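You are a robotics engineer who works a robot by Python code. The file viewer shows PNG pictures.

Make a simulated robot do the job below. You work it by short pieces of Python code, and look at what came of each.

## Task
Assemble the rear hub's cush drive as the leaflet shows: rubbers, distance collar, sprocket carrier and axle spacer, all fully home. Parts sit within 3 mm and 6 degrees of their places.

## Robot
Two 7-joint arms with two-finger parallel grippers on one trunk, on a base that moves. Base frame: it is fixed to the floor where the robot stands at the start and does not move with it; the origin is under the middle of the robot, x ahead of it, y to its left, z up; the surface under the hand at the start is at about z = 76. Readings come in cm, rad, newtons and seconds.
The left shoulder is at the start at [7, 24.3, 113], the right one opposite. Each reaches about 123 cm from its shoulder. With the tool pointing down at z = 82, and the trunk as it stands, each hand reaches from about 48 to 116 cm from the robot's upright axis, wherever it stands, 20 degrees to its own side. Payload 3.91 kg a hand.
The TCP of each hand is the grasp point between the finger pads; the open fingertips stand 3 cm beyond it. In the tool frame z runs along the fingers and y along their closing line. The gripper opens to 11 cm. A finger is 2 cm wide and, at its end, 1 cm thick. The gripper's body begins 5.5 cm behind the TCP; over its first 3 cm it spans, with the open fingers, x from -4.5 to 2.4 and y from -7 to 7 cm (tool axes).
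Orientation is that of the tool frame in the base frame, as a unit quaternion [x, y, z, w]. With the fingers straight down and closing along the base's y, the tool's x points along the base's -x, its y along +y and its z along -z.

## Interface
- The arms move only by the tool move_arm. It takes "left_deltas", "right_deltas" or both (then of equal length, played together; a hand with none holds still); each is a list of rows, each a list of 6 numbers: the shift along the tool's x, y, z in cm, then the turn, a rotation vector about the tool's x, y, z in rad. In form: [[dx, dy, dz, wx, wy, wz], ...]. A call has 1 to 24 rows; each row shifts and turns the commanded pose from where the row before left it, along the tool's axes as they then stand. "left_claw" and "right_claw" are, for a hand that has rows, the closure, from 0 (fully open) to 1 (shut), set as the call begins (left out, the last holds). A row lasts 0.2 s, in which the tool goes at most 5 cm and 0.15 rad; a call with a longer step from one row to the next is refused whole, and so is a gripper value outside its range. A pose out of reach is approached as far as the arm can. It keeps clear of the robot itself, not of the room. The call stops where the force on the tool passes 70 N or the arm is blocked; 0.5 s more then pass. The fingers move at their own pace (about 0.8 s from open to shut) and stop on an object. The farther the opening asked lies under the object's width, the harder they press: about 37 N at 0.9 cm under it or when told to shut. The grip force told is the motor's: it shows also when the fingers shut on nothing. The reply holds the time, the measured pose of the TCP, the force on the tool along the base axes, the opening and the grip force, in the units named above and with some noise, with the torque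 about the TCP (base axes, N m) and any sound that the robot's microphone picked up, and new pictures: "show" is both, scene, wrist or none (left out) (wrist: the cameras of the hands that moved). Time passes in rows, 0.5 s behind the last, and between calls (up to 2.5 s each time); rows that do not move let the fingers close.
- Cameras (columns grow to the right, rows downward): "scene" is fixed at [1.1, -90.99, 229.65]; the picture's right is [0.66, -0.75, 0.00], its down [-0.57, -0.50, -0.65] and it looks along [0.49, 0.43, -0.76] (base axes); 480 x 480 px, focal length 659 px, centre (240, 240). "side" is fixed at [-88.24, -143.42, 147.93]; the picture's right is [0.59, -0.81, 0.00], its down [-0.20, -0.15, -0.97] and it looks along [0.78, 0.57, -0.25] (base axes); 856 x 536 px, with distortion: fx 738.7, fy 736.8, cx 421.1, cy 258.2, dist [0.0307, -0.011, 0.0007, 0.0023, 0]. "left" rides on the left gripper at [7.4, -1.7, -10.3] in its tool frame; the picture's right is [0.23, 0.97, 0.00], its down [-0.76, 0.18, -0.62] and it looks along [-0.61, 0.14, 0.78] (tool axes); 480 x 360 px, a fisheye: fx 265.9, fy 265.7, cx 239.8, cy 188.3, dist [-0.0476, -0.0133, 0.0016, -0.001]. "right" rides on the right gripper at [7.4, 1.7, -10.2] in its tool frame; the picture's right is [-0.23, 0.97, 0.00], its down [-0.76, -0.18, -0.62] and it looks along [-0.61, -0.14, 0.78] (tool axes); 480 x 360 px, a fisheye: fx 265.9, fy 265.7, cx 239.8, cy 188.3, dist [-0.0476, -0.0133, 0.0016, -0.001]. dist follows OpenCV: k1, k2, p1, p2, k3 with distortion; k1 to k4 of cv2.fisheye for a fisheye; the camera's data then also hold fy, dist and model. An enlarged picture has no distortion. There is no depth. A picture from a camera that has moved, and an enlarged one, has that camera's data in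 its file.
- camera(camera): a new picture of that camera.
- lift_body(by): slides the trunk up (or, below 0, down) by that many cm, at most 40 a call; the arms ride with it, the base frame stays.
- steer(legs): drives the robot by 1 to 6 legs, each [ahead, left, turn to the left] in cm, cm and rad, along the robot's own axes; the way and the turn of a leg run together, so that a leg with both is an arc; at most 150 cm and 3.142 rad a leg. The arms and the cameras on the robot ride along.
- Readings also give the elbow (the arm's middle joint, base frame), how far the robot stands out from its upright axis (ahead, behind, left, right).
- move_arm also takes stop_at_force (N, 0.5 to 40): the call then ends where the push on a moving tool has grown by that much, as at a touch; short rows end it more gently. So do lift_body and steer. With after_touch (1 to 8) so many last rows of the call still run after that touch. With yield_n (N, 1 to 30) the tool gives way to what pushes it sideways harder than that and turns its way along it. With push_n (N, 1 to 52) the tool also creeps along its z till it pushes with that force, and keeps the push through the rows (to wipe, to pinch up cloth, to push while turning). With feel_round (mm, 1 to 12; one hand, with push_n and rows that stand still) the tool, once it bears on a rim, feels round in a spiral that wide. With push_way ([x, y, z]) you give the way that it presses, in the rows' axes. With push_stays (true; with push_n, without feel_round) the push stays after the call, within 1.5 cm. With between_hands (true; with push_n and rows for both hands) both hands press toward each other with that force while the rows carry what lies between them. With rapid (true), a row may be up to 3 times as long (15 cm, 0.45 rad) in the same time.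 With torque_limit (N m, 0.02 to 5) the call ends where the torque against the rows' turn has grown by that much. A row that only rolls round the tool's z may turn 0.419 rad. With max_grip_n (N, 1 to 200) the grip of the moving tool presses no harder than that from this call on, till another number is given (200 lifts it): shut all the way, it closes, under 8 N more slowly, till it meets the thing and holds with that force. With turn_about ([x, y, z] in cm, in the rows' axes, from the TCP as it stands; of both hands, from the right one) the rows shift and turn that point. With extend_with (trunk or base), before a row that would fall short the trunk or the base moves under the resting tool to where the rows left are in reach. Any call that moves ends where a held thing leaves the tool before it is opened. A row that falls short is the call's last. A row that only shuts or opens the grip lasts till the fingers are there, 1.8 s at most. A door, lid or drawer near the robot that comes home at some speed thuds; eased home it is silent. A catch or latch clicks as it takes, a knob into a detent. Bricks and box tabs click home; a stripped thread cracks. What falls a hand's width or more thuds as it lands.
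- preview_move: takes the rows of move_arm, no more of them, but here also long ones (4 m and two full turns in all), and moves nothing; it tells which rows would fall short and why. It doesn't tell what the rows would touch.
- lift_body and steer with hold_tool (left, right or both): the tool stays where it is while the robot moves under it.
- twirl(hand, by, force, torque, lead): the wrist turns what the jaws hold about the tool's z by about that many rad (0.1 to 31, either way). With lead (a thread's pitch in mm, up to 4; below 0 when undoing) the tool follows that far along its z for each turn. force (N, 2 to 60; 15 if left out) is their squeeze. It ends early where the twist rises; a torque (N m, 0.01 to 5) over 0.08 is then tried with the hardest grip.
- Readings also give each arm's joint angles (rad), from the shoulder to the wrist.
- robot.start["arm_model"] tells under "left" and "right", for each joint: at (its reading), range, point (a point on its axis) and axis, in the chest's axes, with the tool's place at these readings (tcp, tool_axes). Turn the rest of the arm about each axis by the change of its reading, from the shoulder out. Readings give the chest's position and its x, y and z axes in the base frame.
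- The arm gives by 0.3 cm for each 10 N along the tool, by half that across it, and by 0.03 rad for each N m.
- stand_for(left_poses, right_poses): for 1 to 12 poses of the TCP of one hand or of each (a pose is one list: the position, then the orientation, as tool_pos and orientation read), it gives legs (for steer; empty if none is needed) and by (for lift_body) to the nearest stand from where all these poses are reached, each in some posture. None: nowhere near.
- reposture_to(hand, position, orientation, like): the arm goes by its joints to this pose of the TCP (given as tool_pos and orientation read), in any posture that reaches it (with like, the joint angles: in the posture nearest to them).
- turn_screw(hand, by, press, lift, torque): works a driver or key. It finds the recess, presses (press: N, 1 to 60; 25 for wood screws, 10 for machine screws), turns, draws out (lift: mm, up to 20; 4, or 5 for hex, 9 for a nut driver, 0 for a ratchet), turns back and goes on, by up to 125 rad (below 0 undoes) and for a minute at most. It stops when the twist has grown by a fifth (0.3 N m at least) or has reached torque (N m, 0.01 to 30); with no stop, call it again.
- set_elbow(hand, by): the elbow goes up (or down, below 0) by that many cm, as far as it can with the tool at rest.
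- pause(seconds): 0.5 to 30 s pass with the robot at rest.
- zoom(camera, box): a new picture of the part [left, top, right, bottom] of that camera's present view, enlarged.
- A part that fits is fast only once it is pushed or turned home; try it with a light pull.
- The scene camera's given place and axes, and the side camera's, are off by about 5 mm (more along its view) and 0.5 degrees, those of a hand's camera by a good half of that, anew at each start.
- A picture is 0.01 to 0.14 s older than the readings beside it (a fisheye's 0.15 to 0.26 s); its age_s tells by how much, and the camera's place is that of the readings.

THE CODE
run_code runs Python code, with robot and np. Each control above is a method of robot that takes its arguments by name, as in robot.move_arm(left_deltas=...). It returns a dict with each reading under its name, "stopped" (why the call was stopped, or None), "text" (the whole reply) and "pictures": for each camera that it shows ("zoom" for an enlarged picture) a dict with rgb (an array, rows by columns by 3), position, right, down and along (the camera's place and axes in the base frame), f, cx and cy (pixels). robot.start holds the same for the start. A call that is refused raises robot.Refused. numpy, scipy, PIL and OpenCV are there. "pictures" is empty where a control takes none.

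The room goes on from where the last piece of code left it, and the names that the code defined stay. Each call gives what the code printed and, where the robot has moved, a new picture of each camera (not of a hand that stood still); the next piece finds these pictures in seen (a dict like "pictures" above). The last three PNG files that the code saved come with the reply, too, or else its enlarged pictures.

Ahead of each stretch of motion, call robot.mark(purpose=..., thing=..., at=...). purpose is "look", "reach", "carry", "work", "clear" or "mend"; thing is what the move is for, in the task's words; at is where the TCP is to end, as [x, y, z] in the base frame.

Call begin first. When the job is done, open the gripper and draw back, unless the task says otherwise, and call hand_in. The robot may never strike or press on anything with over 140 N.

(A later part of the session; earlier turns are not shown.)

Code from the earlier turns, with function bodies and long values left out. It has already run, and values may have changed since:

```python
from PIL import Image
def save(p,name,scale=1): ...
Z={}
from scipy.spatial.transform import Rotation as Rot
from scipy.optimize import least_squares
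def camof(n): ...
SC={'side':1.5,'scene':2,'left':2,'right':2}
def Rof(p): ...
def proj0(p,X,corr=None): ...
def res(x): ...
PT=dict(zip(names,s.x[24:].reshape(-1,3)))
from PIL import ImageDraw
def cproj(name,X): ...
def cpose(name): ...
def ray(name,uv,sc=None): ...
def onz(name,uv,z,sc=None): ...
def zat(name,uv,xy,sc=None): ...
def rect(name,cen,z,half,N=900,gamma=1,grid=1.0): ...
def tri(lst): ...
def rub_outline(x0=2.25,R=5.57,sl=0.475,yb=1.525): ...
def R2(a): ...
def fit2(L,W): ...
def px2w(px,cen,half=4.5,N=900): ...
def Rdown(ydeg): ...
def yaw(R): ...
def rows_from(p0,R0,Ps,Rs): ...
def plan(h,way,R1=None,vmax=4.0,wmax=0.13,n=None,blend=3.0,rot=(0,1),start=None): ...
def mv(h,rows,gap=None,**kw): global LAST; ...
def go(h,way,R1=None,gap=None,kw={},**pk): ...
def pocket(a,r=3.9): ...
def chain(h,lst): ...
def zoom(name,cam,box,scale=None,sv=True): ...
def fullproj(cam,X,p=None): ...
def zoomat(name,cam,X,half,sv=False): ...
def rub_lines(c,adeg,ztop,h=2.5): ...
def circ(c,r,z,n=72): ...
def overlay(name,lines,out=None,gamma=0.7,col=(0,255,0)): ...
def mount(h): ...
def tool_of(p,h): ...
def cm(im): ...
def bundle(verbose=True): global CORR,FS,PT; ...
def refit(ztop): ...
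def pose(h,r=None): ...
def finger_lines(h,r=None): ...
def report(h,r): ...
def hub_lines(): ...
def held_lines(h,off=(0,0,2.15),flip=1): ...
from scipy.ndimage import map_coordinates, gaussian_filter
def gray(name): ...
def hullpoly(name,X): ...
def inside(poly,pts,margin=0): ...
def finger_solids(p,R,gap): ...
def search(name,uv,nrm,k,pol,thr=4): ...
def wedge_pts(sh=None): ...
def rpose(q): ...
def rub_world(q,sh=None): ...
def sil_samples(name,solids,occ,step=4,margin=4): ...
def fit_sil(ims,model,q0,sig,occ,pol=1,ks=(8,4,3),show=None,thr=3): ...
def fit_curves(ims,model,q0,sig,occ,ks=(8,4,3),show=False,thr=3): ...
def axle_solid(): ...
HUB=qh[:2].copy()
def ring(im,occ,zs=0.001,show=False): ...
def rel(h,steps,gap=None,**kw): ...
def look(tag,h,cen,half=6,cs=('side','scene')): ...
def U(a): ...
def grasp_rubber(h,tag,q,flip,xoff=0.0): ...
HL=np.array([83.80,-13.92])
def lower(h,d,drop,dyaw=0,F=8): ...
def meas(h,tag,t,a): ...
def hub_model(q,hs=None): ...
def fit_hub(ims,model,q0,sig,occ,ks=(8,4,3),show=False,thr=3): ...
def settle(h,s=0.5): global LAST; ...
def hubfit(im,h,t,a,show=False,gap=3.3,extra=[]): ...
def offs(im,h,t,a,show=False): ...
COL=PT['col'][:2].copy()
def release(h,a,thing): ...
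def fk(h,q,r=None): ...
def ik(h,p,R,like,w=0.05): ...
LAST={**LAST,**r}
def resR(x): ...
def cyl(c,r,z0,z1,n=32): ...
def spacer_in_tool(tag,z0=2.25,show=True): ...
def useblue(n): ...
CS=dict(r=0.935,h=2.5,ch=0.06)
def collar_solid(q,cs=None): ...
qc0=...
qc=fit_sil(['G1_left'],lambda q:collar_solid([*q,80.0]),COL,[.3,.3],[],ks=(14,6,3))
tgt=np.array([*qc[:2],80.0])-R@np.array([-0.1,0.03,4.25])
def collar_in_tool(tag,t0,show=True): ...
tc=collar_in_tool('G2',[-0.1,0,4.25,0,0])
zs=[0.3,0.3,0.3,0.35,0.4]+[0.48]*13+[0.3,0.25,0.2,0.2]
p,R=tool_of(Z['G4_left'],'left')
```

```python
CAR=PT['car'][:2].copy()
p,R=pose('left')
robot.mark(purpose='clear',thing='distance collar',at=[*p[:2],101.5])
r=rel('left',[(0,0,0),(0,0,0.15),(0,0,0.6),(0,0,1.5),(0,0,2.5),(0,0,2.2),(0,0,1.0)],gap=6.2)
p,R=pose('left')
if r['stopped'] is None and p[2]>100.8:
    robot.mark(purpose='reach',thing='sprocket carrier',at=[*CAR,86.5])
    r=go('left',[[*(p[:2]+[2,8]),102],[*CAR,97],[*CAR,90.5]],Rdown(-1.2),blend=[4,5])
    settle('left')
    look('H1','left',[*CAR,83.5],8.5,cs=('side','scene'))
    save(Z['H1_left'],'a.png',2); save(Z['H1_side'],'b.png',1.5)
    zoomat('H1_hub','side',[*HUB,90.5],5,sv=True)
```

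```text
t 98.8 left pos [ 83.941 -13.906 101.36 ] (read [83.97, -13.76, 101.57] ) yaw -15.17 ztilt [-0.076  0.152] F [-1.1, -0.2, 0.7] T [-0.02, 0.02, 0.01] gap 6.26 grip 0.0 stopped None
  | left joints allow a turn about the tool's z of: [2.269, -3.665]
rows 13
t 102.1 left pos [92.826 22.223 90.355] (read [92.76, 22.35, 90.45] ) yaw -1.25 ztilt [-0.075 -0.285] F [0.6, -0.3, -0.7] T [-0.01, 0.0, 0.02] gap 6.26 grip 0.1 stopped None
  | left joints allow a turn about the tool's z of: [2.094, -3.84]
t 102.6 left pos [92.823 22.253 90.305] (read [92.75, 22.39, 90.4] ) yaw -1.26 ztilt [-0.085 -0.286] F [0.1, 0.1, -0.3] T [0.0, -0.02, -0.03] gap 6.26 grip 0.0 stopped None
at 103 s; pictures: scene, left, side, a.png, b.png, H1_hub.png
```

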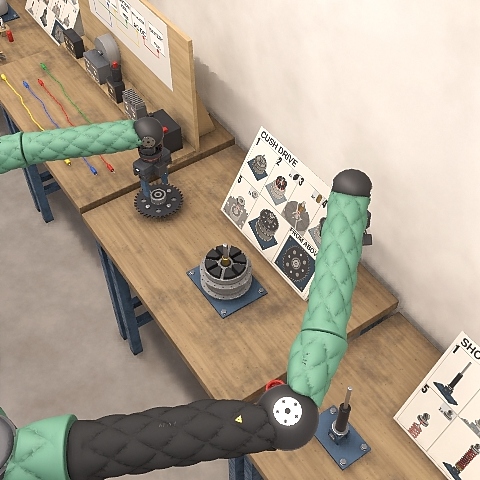

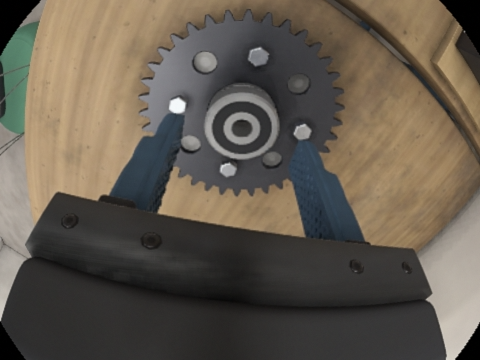

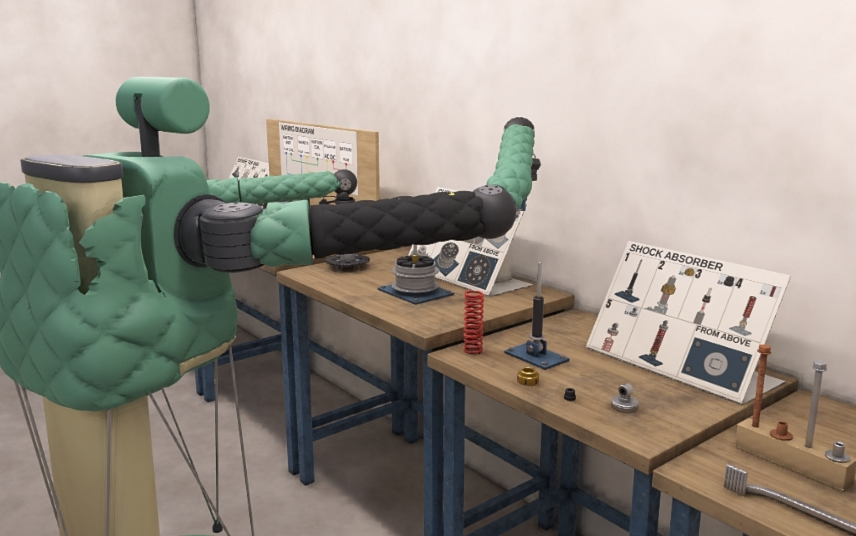

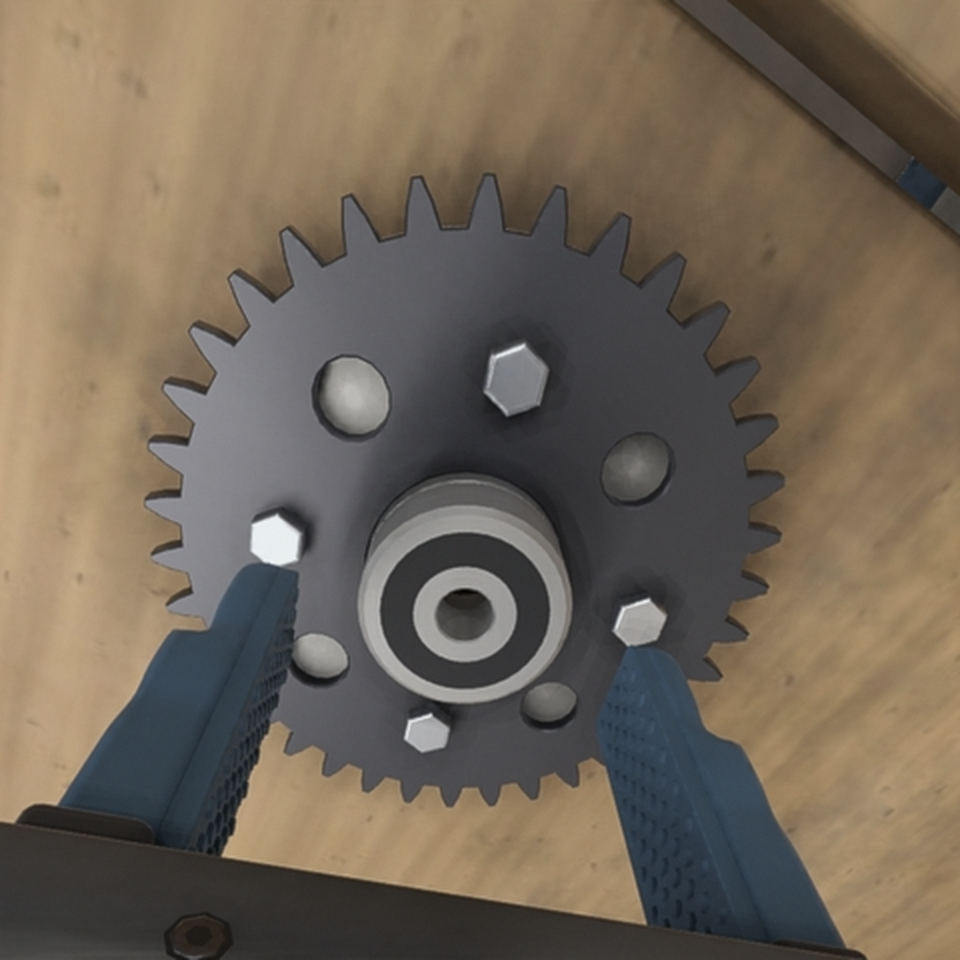

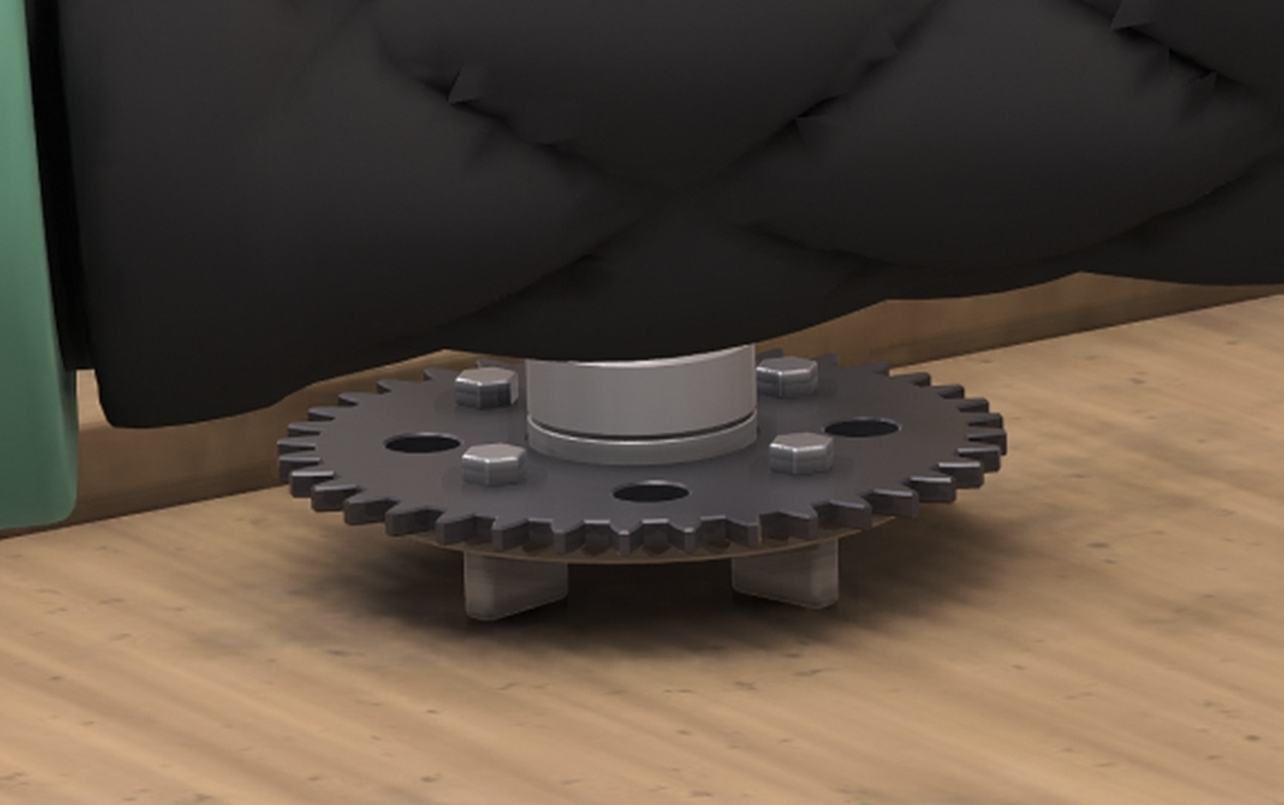

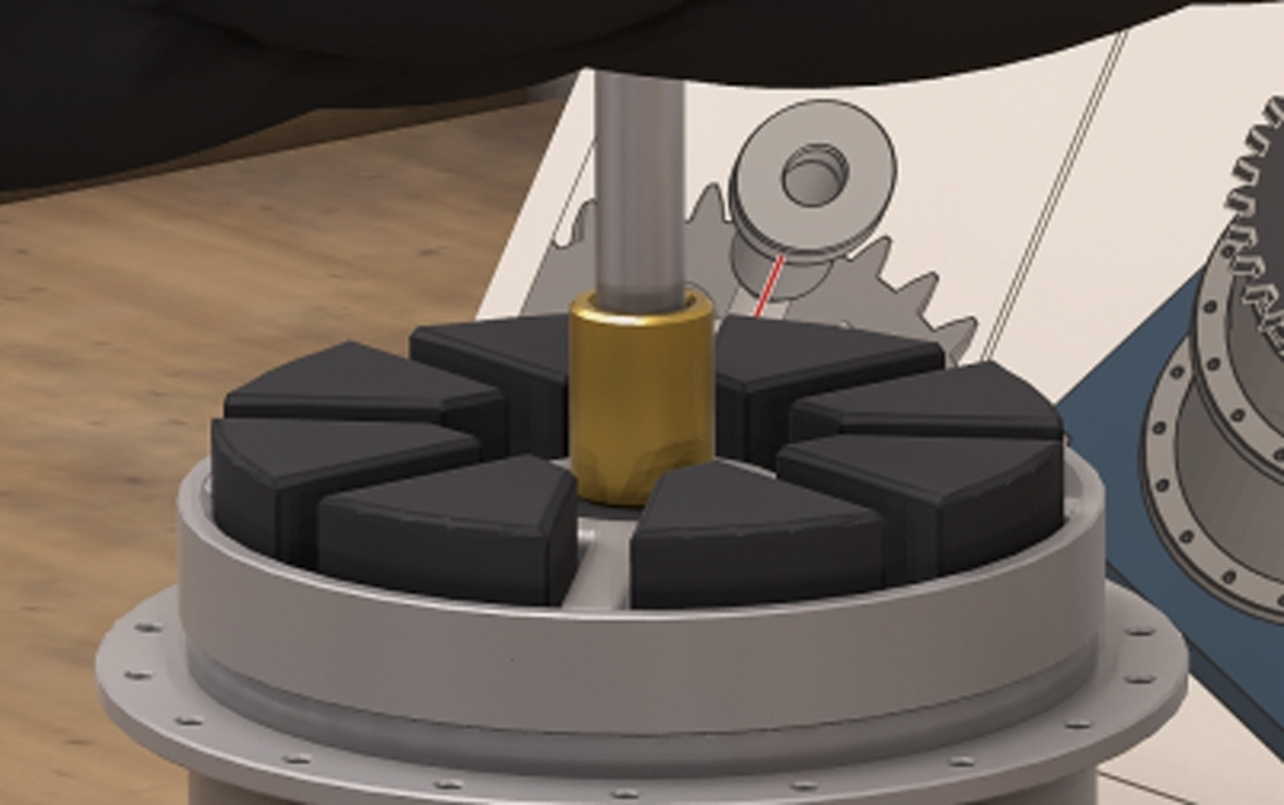

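```python
for n in('c_left','s_left'): Z[n].pop('g',None)
print([ (np.round(x:=onz('H1_left',uv,82.9),2),) for uv in[(351,395),(638,468),(549,705),(320,659)]])
KS=dict(ro=1.83,ri=1.13,Rh=4.5,rh=0.75,zs=-2.2)
def car_model(q,ks=None,frame=None):
    ks=ks or KS; o=np.zeros(2); M=[(circ(o,ks['ro'],0,60),1),(circ(o,ks['ri'],0,48),-1)]+[(circ(ks['Rh']*U(45+90*k),ks['rh'],ks['zs'],24),0) for k in range(4)]
    t,R=rpose(q); return [(L@R.T+t,pl) for L,pl in M]
def boss(q): 
    t,R=rpose(q); return cyl((0,0),2.3,-2.2,0)@R.T+t
for im,a,b in[('H1_left',(380,610),(550,610)),('H1_left',(413,614),(517,614)),('H1_left',(359,605),(572,605))]: print(np.linalg.norm(onz(im,a,85.09)-onz(im,b,85.09))/2)
print(np.linalg.norm(onz('H1_left',(312,395),82.9)-onz('H1_left',(391,395),82.9))/2)
print(tri([('c_left',(423,441)),('H1_side',(651,491))]),tri([('c_left',(556,341)),('H1_side',(862,427))]),tri([('c_left',(296,353)),('H1_side',(422,442))]))
```

```text
[(array([89.85, 25.38, 82.9 ]),), (array([96.33, 25.26, 82.9 ]),), (array([96.18, 18.78, 82.9 ]),), (array([89.81, 18.9 , 82.9 ]),)]
1.8857459029627432
1.1579117991324963
2.3518715193057838
0.8366446430946306
[89.785 18.938 82.836] [96.304 18.819 82.803] [89.893 25.44  82.842]
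at 103 s; pictures: none, as the robot has not moved
```

```python
KS=dict(ro=1.88,ri=1.15,Rh=4.58,rh=0.83,zs=-2.25); kk=list(KS)
def car_model(q,ks=None):
    ks=ks or KS; o=np.zeros(2); M=[(circ(o,ks['ro'],0,60),1),(circ(o,ks['ri'],0,48),-1)]+[(circ(ks['Rh']*U(45+90*k),ks['rh'],ks['zs'],24),1) for k in range(4)]
    t,R=rpose(q); return [(L@R.T+t,pl) for L,pl in M]
def boss(q): 
    t,R=rpose(q); return cyl((0,0),2.35,-2.25,-0.1)@R.T+t
def fit_car(ims,mk,q0,sig,occ,ks=(6,3,3),show=False):
    # the boss hides part of the holes, but not its own ring
    q=np.array(q0,float); sig=np.array(sig,float)
    for k in ks:
        D=[]
        for im in ims:
            op=[hullpoly(im,o) for o in occ]; M=mk(q); bp=hullpoly(im,np.r_[M[0][0].mean(0)+(M[0][0]-M[0][0].mean(0))*1.25,M[0][0].mean(0)+(M[0][0]-M[0][0].mean(0))*1.25-[0,0,2.2]])
            for ci,(L,pol) in enumerate(M):
                uv=cproj(im,L); d=np.diff(uv,axis=0); d/=np.linalg.norm(d,axis=1)[:,None]; m=(uv[1:]+uv[:-1])/2; nr=np.c_[-d[:,1],d[:,0]]
                e,ok=search(im,m,nr,k,pol,3)
                for pl in op+([bp] if ci>=2 else []): ok&=~inside(pl,m,k*0.6+2)
                D.append((im,ci,np.where(ok)[0],e[ok]))
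        def res(x):
            M=mk(x); r=[]
            for im,ci,idx,e in D:
                if len(idx)==0: continue
                uv=cproj(im,M[ci][0]); a=uv[idx]; d=uv[idx+1]-a; d/=np.linalg.norm(d,axis=1)[:,None]
                r.append(((e-a)[:,0]*d[:,1]-(e-a)[:,1]*d[:,0])/0.5)
            return np.r_[np.concatenate(r),(x-q0)/sig*3]
        s=least_squares(res,q,loss='cauchy',x_scale=sig); q=s.x
    print('car',q,'n',[len(d[2]) for d in D],'med res px %.2f'%np.median(np.abs(s.fun[:-len(q)]*0.5)))
    if show:
        for im in ims:
            overlay(im,[L for L,pol in mk(q)]); I=Image.open(im+'_o.png'); d=ImageDraw.Draw(I); sc=SC[cm(im)]
            for i2,ci,idx,e in D:
                if i2==im:
                    for u_,v_ in e*sc: d.ellipse([u_-1.5,v_-1.5,u_+1.5,v_+1.5],fill=(255,0,0))
            I.save(im+'_o.png')
    return q
qk0=fit_car(['c_left','s_left','h_car'],lambda q:car_model([*q[:4],0,0],dict(zip(kk,q[4:]))),[*CAR,85.09,-1.2]+[KS[k] for k in kk],[.2,.2,.2,1,.1,.1,.1,.1,.1],[],ks=(4,3,2))
KS=dict(zip(kk,qk0[4:]))
p,R=tool_of(Z['H1_left'],'left')
qk=fit_car(['H1_left'],lambda q:car_model([*q,0,0]),[*CAR,85.09,-1.2],[.3,.3,.3,1],finger_solids(p,R,6.26),ks=(8,4,3),show=True)
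def lugs(q,r0=2.6,r1=5.2,th=0.7,z0=-5.14,z1=-3.4):
    t,R=rpose(q); out=[]
    for k in range(4):
        W=np.array([(r0,-th/2),(r1,-th/2),(r1,th/2),(r0,th/2),(r0,-th/2)])@R2(np.pi/2*k).T
        for z in(z0,z1): out.append(np.c_[W,[z]*5]@R.T+t)
        for w in W[:4]: out.append(np.array([[*w,z0],[*w,z1]])@R.T+t)
    return out
zoomat('H1_lug','side',[*CAR,81],4.5)
overlay('H1_lug',lugs([*qk0[:4],0,0])+[circ(qk0[:2],5.8,81.7)],gamma=0.5); save((255*(Z['H1_lug']['rgb']/255.)**0.5).astype(np.uint8),'b.png',1.5)
```

```text
car [93.183 22.188 85.053 -1.234  1.893  1.152  4.608  0.784 -2.298] n [60, 48, 9, 14, 14, 13, 60, 48, 0, 24, 24, 24, 60, 48, 14, 14, 13, 13] med res px 0.24
car [93.057 21.96  85.099 -0.316] n [60, 48, 19, 16, 10, 14] med res px 0.06
at 103 s; pictures: H1_left_o.png, H1_lug_o.png, b.png
```

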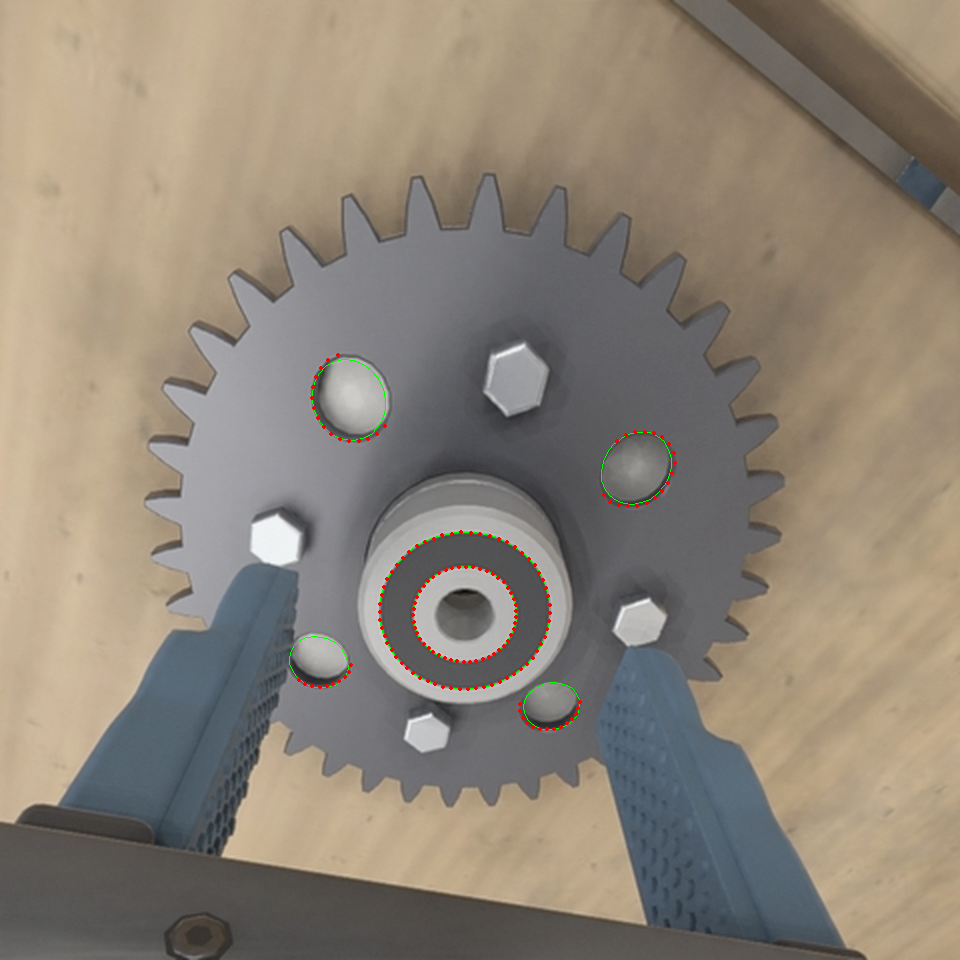

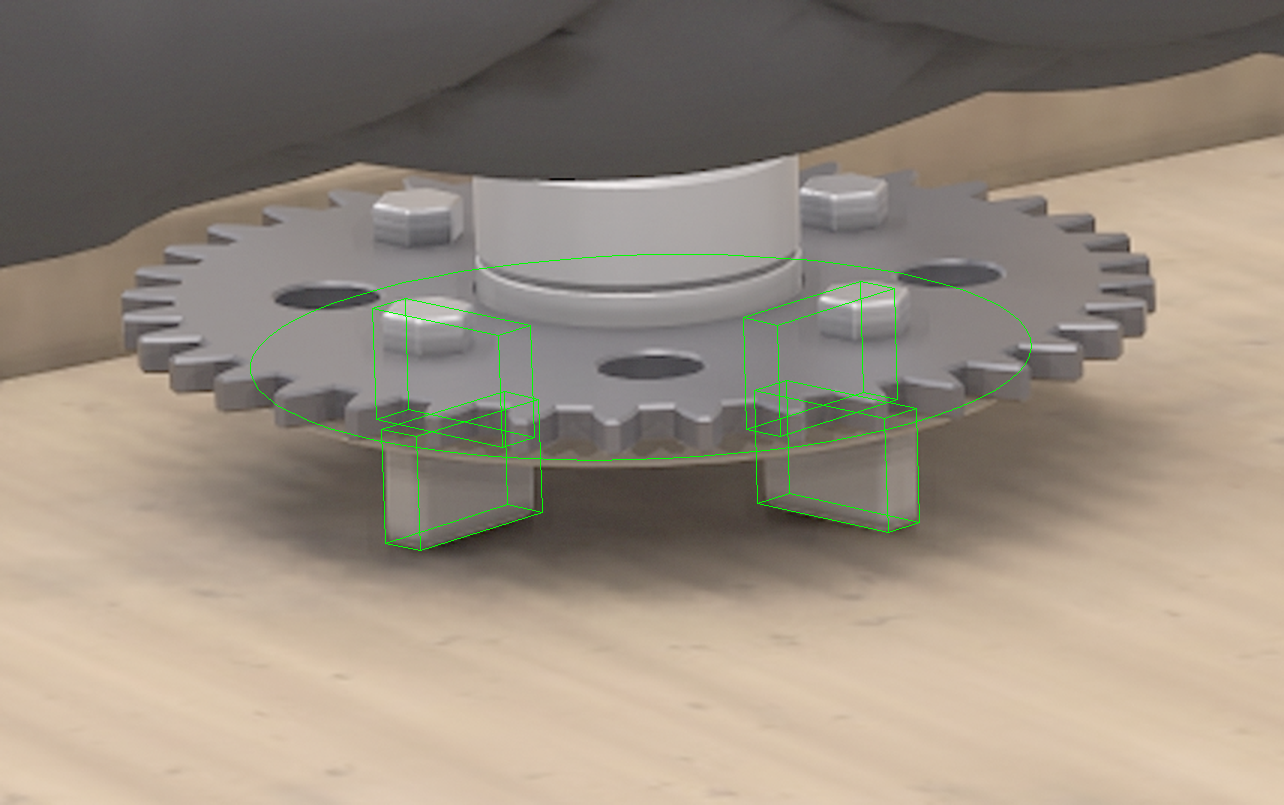

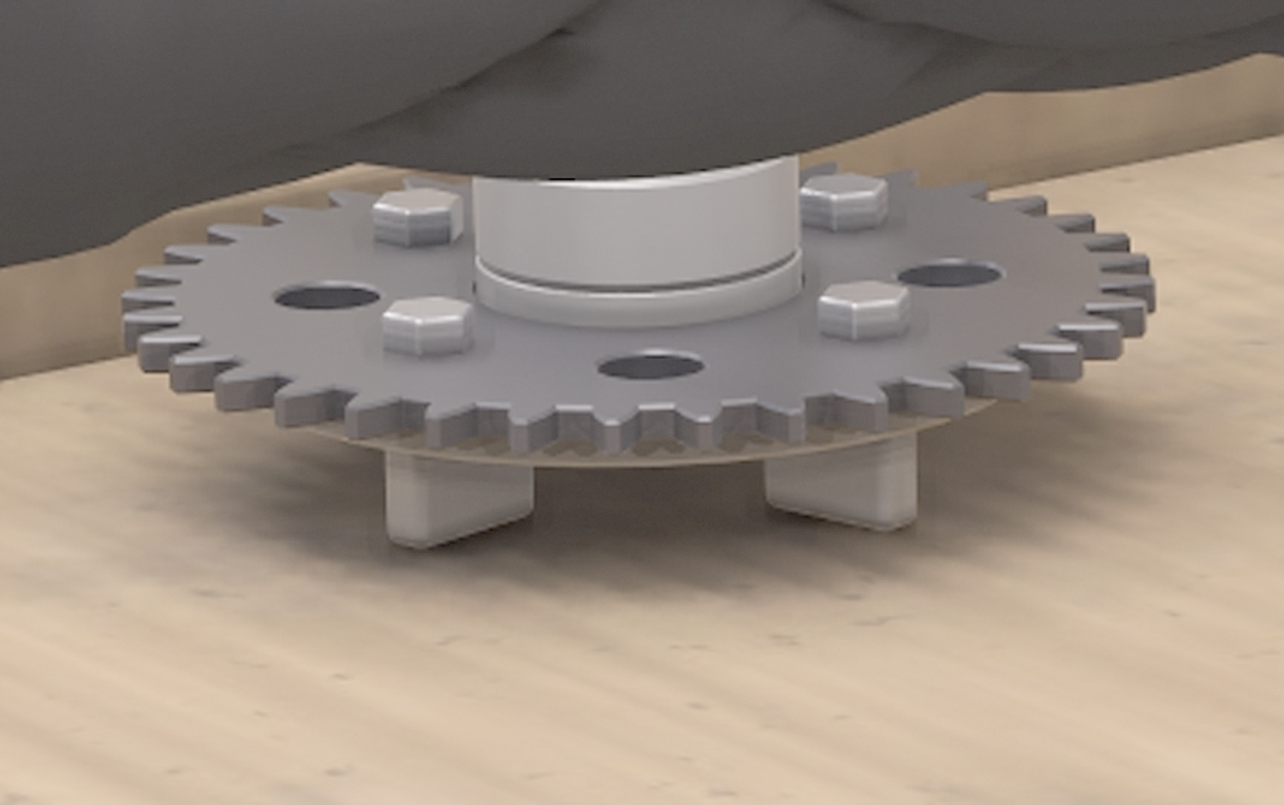

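```python
B=np.array([onz('H1_left',uv,83.36)[:2] for uv in[(640,621),(516,379),(276,539),(427,732)]]); t_,a_,r_=fit2(np.array([4.53*U(90*k) for k in range(4)]),B); print('bolts',t_,np.degrees(a_),r_.round(2).tolist())
KS['rh']=0.83
R=Rdown(-1.2); tgt=np.array([*qk[:2],85.09])-R@np.array([-0.06,0.02,1.4])
r=go('left',[tgt],R,n=4)
r=mv('left',[[0]*6],gap=0,max_grip_n=200)
def car_in_tool(tag,t0,show=True):
    p,R=pose('left'); zoomat(tag,'left',p+R[:,2]*3,8.5); p,R=tool_of(Z[tag],'left')
    F=np.array([[0,1,0],[1,0,0],[0,0,-1.]])
    M=lambda q:[(((L@F)+q[:3])@R.T+p,pl) for L,pl in car_model([0,0,0,*q[3:6]])]
    return fit_car([tag],M,t0,[.3,.3,.3,1,1,1],finger_solids(p,R,4.7),ks=(8,4,3),show=show)
tk=car_in_tool('H2',[-0.06,0.02,1.4,0,0,0])
```

```text
bolts [93.06  22.003] -1.1624848679684172 [[-0.02, 0.01], [-0.01, -0.05], [0.02, 0.03], [0.01, 0.02]]
rows 4
t 103.8 left pos [93.287 22.097 86.442] (read [93.3, 22.05, 86.5] ) yaw -1.17 ztilt [0.103 0.006] F [0.2, -0.2, 0.3] T [0.04, -0.01, -0.01] gap 6.26 grip 0.0 stopped None
  | left joints allow a turn about the tool's z of: [2.094, -3.84]
t 104.8 left pos [93.335 22.077 86.445] (read [93.34, 22.02, 86.48] ) yaw -0.93 ztilt [-0.03   0.189] F [-2.4, 2.0, 1.6] T [0.06, 0.22, -0.12] gap 4.76 grip 37.3 stopped None
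  | left joints allow a turn about the tool's z of: [2.094, -3.84]
car [-0.015  0.018  1.342  0.411 -0.009  0.196] n [53, 48, 18, 22, 0, 5] med res px 0.02
at 105 s; pictures: scene, left, side, H2_o.png
```

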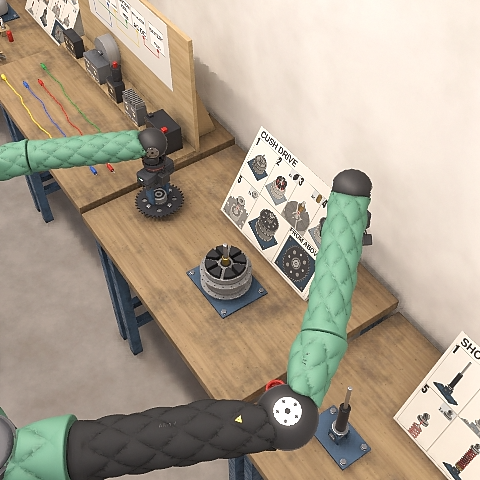

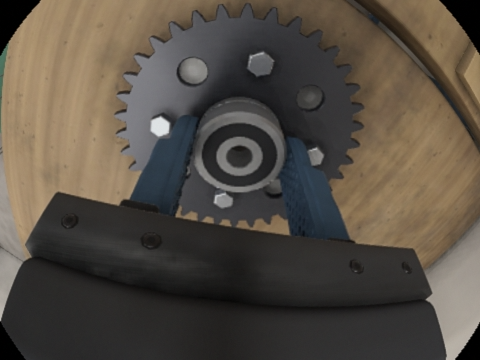

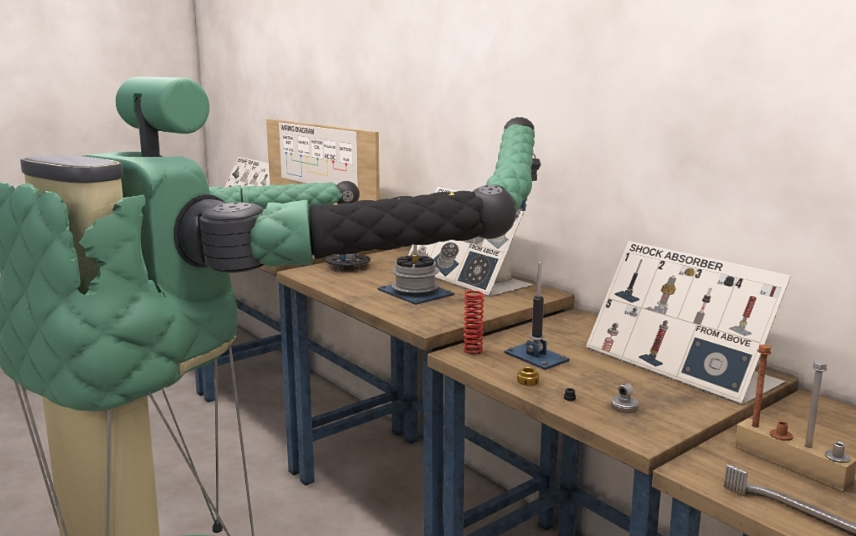

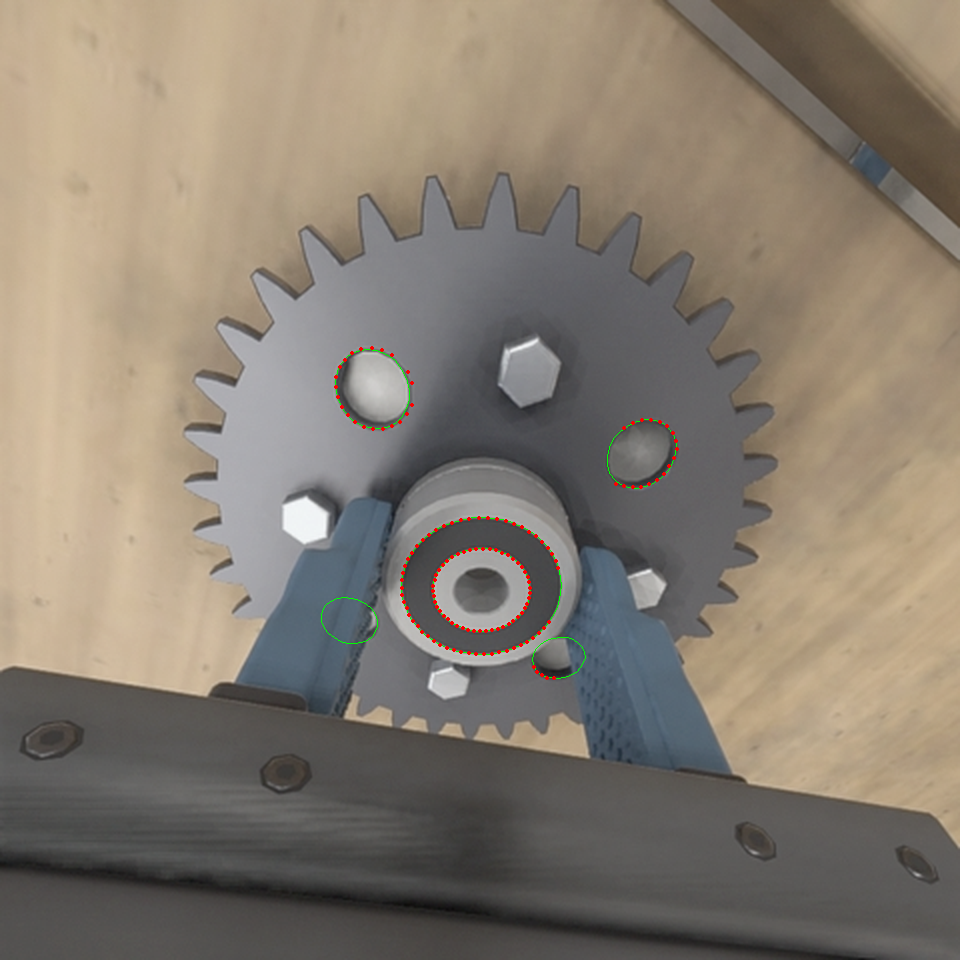

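```python
R=Rdown(-15.1); tg=np.array([83.84,-13.84])-(R@tk[:3])[:2]; p,_=pose('left')
robot.mark(purpose='carry',thing='sprocket carrier',at=[*tg,94.8])
r=go('left',[[*p[:2],98],[*(tg+[3,12]),106.2],[*tg,106.2],[*tg,102.6]],R,blend=[7,6,1.8],vmax=3.4,rot=(0.15,0.8))
settle('left',0.8)
tk2=car_in_tool('H3',tk,show=False)
look('H3','left',[*HUB,93],13,cs=('side',)); zoomat('H3_scene','scene',[*HUB,96],9.5)
for c in['left','side','scene']: overlay('H3_'+c,[])
```

```text
rows 18
t 109.0 left pos [ 83.755 -14.045 102.85 ] (read [83.81, -13.9, 102.91] ) yaw -15.28 ztilt [ 0.361 -0.235] F [-0.2, 0.4, -8.1] T [0.01, -0.01, 0.01] gap 4.76 grip 37.1 stopped None
  | left joints allow a turn about the tool's z of: [2.269, -3.665]
t 109.8 left pos [ 83.783 -13.998 102.832] (read [83.84, -13.86, 102.9] ) yaw -15.26 ztilt [ 0.343 -0.249] F [0.1, 0.4, -9.2] T [-0.01, 0.0, 0.01] gap 4.76 grip 37.0 stopped None
car [-0.018  0.02   1.343  0.396  0.088  0.185] n [53, 48, 18, 19, 0, 5] med res px 0.01
at 110 s; pictures: scene, left, side, H3_left_o.png, H3_side_o.png, H3_scene_o.png
```

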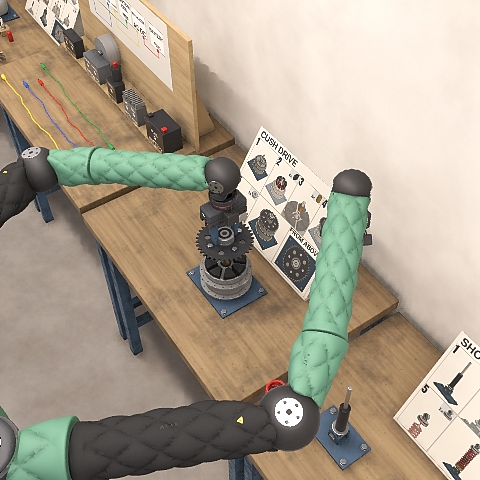

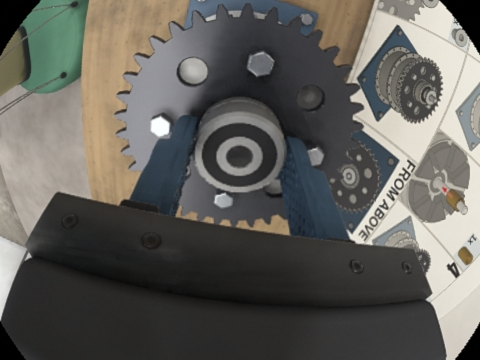

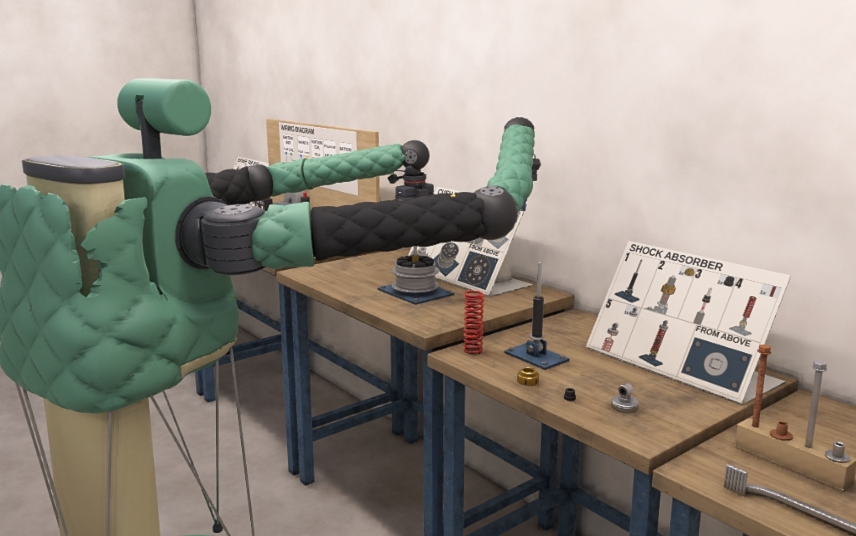

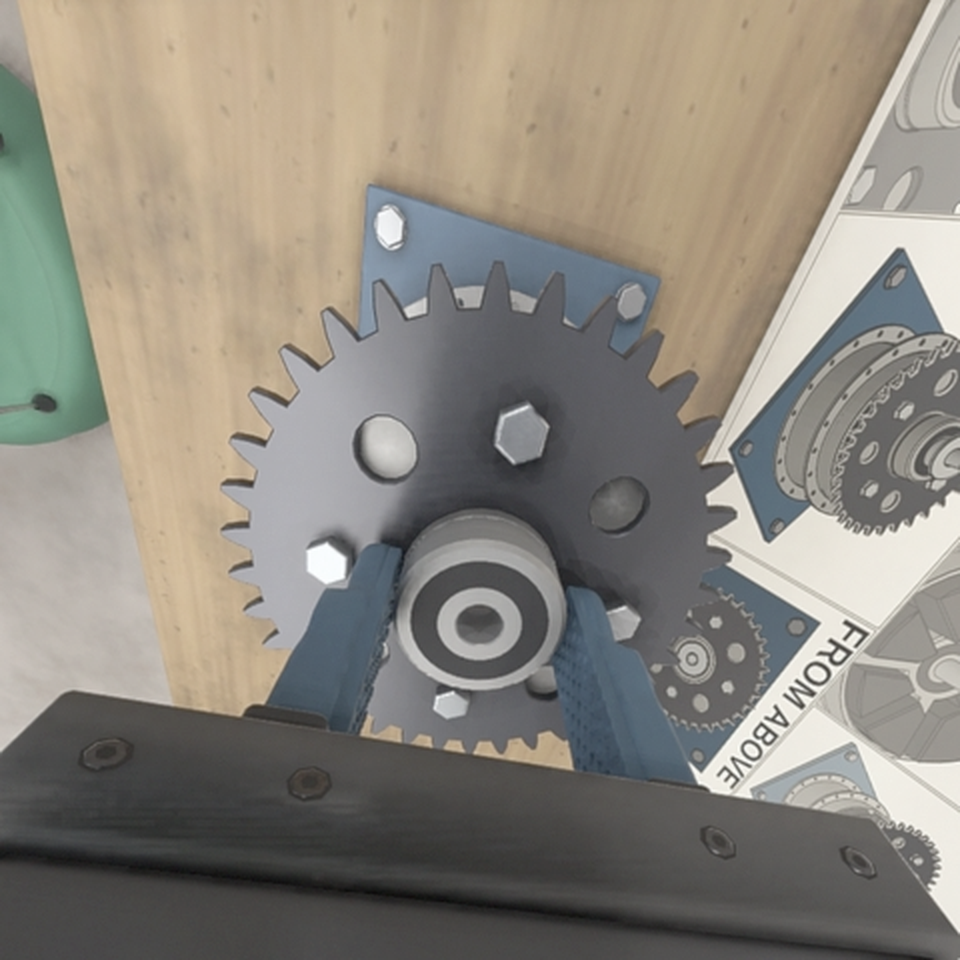

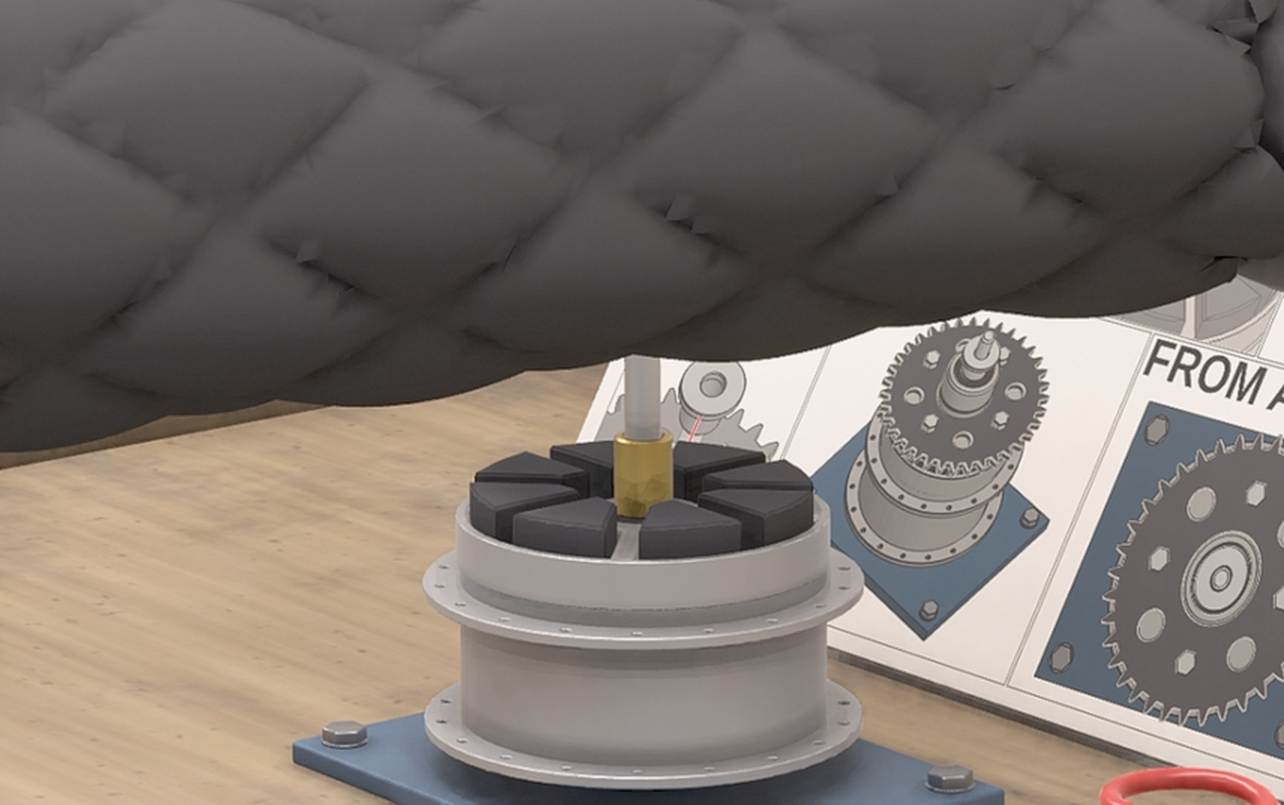

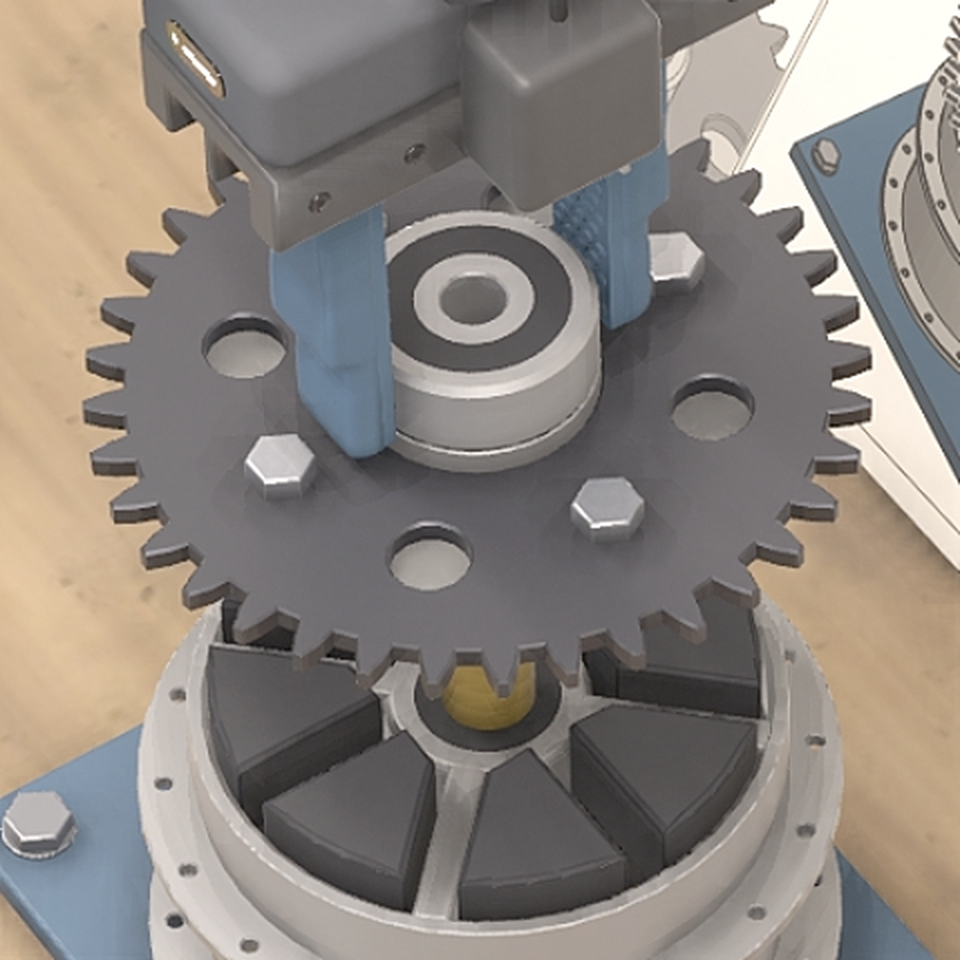

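```python
zoomat('H3_plate','left',[86,-6,81],10,sv=True)
p,R=tool_of(Z['H3_left'],'left'); fs=finger_solids(p,R,4.76); top=p+R@tk2[:3]; print('carrier top by reading',top)
for z in(top[2]-0.1,top[2],top[2]+0.1):
    q=fit_car(['H3_scene'],lambda q:car_model([q[0],q[1],z,q[2],0,0]),[*top[:2],-15.2],[.3,.3,1],fs,ks=(8,4,3)); print(z,q[:2]-HUB)
W=np.array([onz('H3_scene',uv,top[2]-1.73)[:2] for uv in[(280,459),(607,502),(670,258)]]); t_,a_,r_=fit2(np.array([4.53*U(a) for a in(180,270,0)]),W); print('scene bolts',t_-HUB,np.degrees(a_))
r=robot.camera(camera='right'); save(r['pictures']['right'],'a.png',2)
```

```text
carrier top by reading [ 83.806 -14.026 101.489]
car [ 83.917 -13.772 -15.209] n [36, 48, 2, 12, 15, 15] med res px 0.21
101.38903498045883 [0.013 0.009]
car [ 83.852 -13.832 -15.221] n [36, 48, 2, 12, 15, 15] med res px 0.22
101.48903498045883 [-0.052 -0.051]
car [ 83.788 -13.892 -15.21 ] n [35, 48, 2, 12, 15, 15] med res px 0.22
101.58903498045882 [-0.116 -0.111]
scene bolts [-0.024 -0.038] -14.979920589614448
at 110 s; pictures: H3_plate.png, a.png
```

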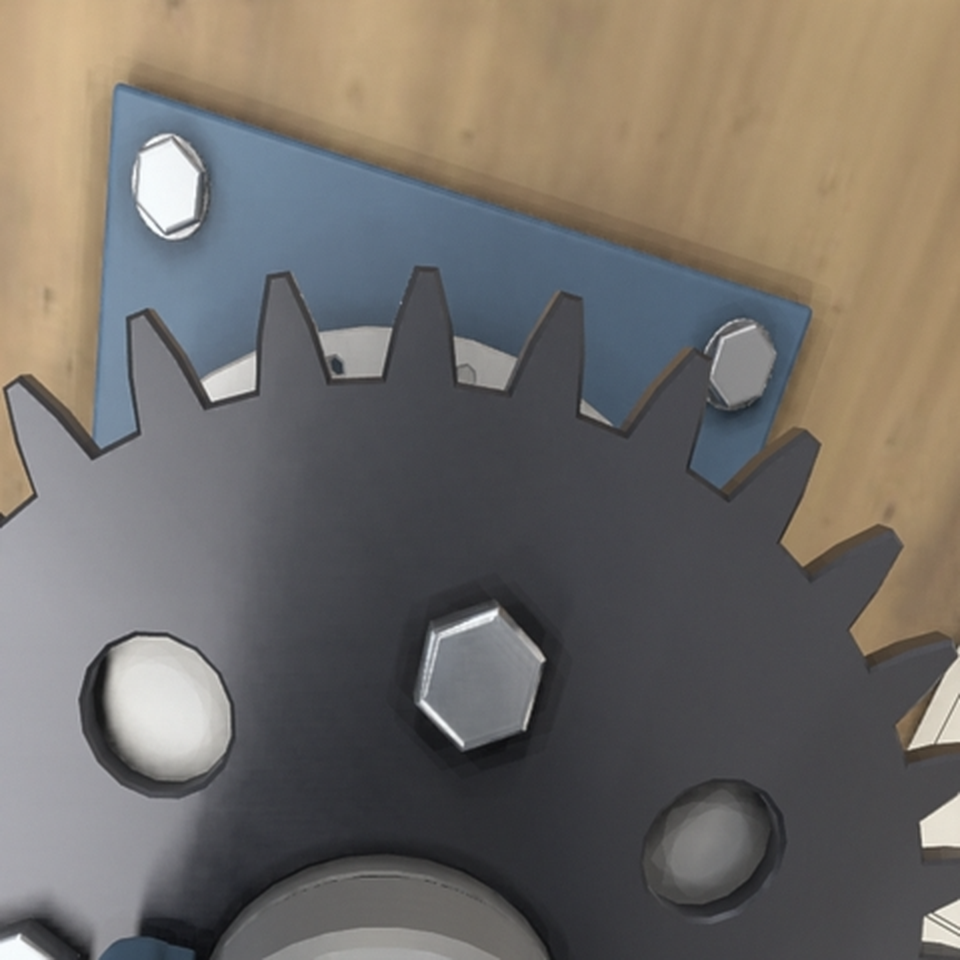

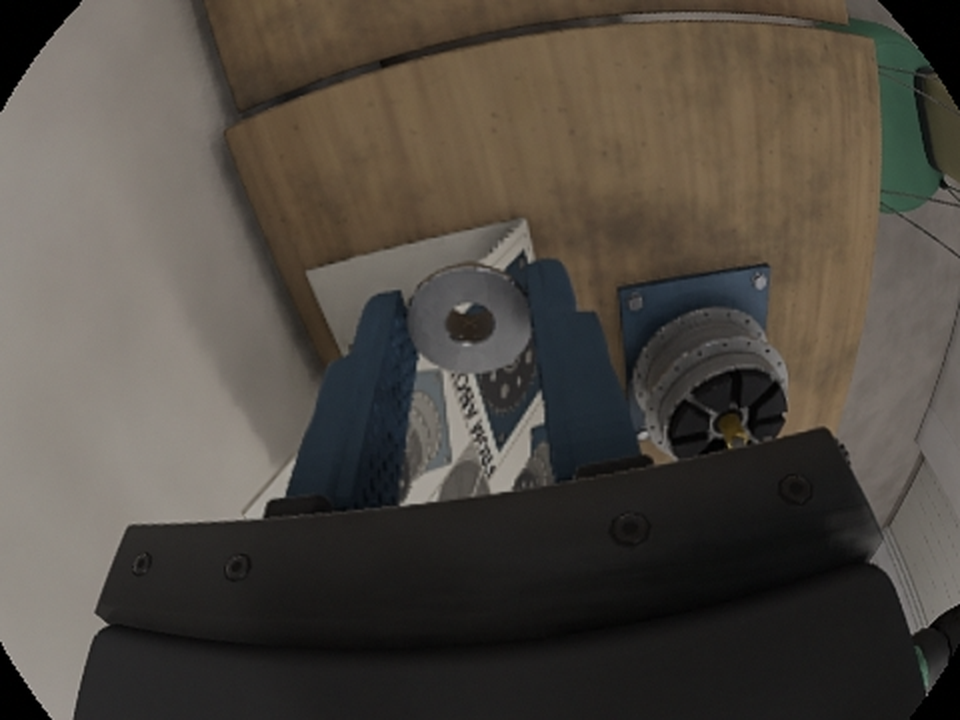

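```python
bD=HUB+8.19*U(74.8)-6.21*U(164.8); bA=HUB+8.19*U(74.8)+6.21*U(164.8)
print('G3 check bD',onz('G3_left',(797,128),81.23)[:2]-bD+HUB-[83.813,-13.769])
A_=onz('H3_plate',(168,185),81.23); D_=onz('H3_plate',(745,364),81.23); print(A_[:2]-bA,D_[:2]-bD,np.linalg.norm(A_-D_),np.degrees(np.arctan2(*(D_-A_)[1::-1])))
hubapp=HUB+((A_[:2]-bA)+(D_[:2]-bD))/2; print('hub apparent',hubapp,'bore top off',top[:2]-hubapp,'bore bottom off',(p+R@(tk2[:3]+[0,0,2.0]))[:2]-hubapp)
```

```text
G3 check bD [-0.078  0.103]
[ 0.012 -0.11 ] [ 0.073 -0.072] 12.469137280948553 -14.957776999683443
hub apparent [ 83.947 -13.872] bore top off [-0.141 -0.154] bore bottom off [-0.129 -0.163]
at 110 s; pictures: none, as the robot has not moved
```

```python
zs=[0.3,0.4,0.45,0.45,0.4,0.3,0.3,0.3,0.35,0.45,0.5,0.5,0.5,0.4,0.3,0.3,0.3,0.35,0.35,0.3,0.25,0.25,0.25,0.25]
print(sum(zs),len(zs))
r=rel('left',[((0.06 if i==0 else 0),(0.06 if i==0 else 0),-z) for i,z in enumerate(zs)],stop_at_force=12)
settle('left')
look('H4','left',[*HUB,92],9,cs=('side','scene'))
p,R=tool_of(Z['H4_left'],'left'); print('carrier top',p+R@tk2[:3])
for c in['left','side','scene']: overlay('H4_'+c,[])
```

```text
8.5 24
t 115.3 left pos [ 83.859 -13.896  95.094] (read [83.84, -13.81, 95.25] ) yaw -15.13 ztilt [-0.004  0.046] F [0.5, -1.3, -6.8] T [0.03, 0.03, 0.0] gap 4.76 grip 36.7 stopped stopped in row 24 (left hand): the force on the tool changed by as much as was asked; the commanded pose now lies on the row's line, as far along as the tool got
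  | left joints allow a turn about the tool's z of: [2.269, -3.665]
  | stopped in row 24 (left hand): the force on the tool changed by as much as was asked; the commanded pose now lies on the row's line, as far along as the tool got
t 115.8 left pos [ 83.857 -13.902  95.102] (read [83.84, -13.81, 95.25] ) yaw -15.13 ztilt [-0.017  0.065] F [0.3, -1.3, -6.9] T [0.06, 0.03, 0.03] gap 4.76 grip 36.9 stopped None
carrier top [ 83.871 -13.923  93.759]
at 116 s; pictures: scene, left, side, H4_left_o.png, H4_side_o.png, H4_scene_o.png
```

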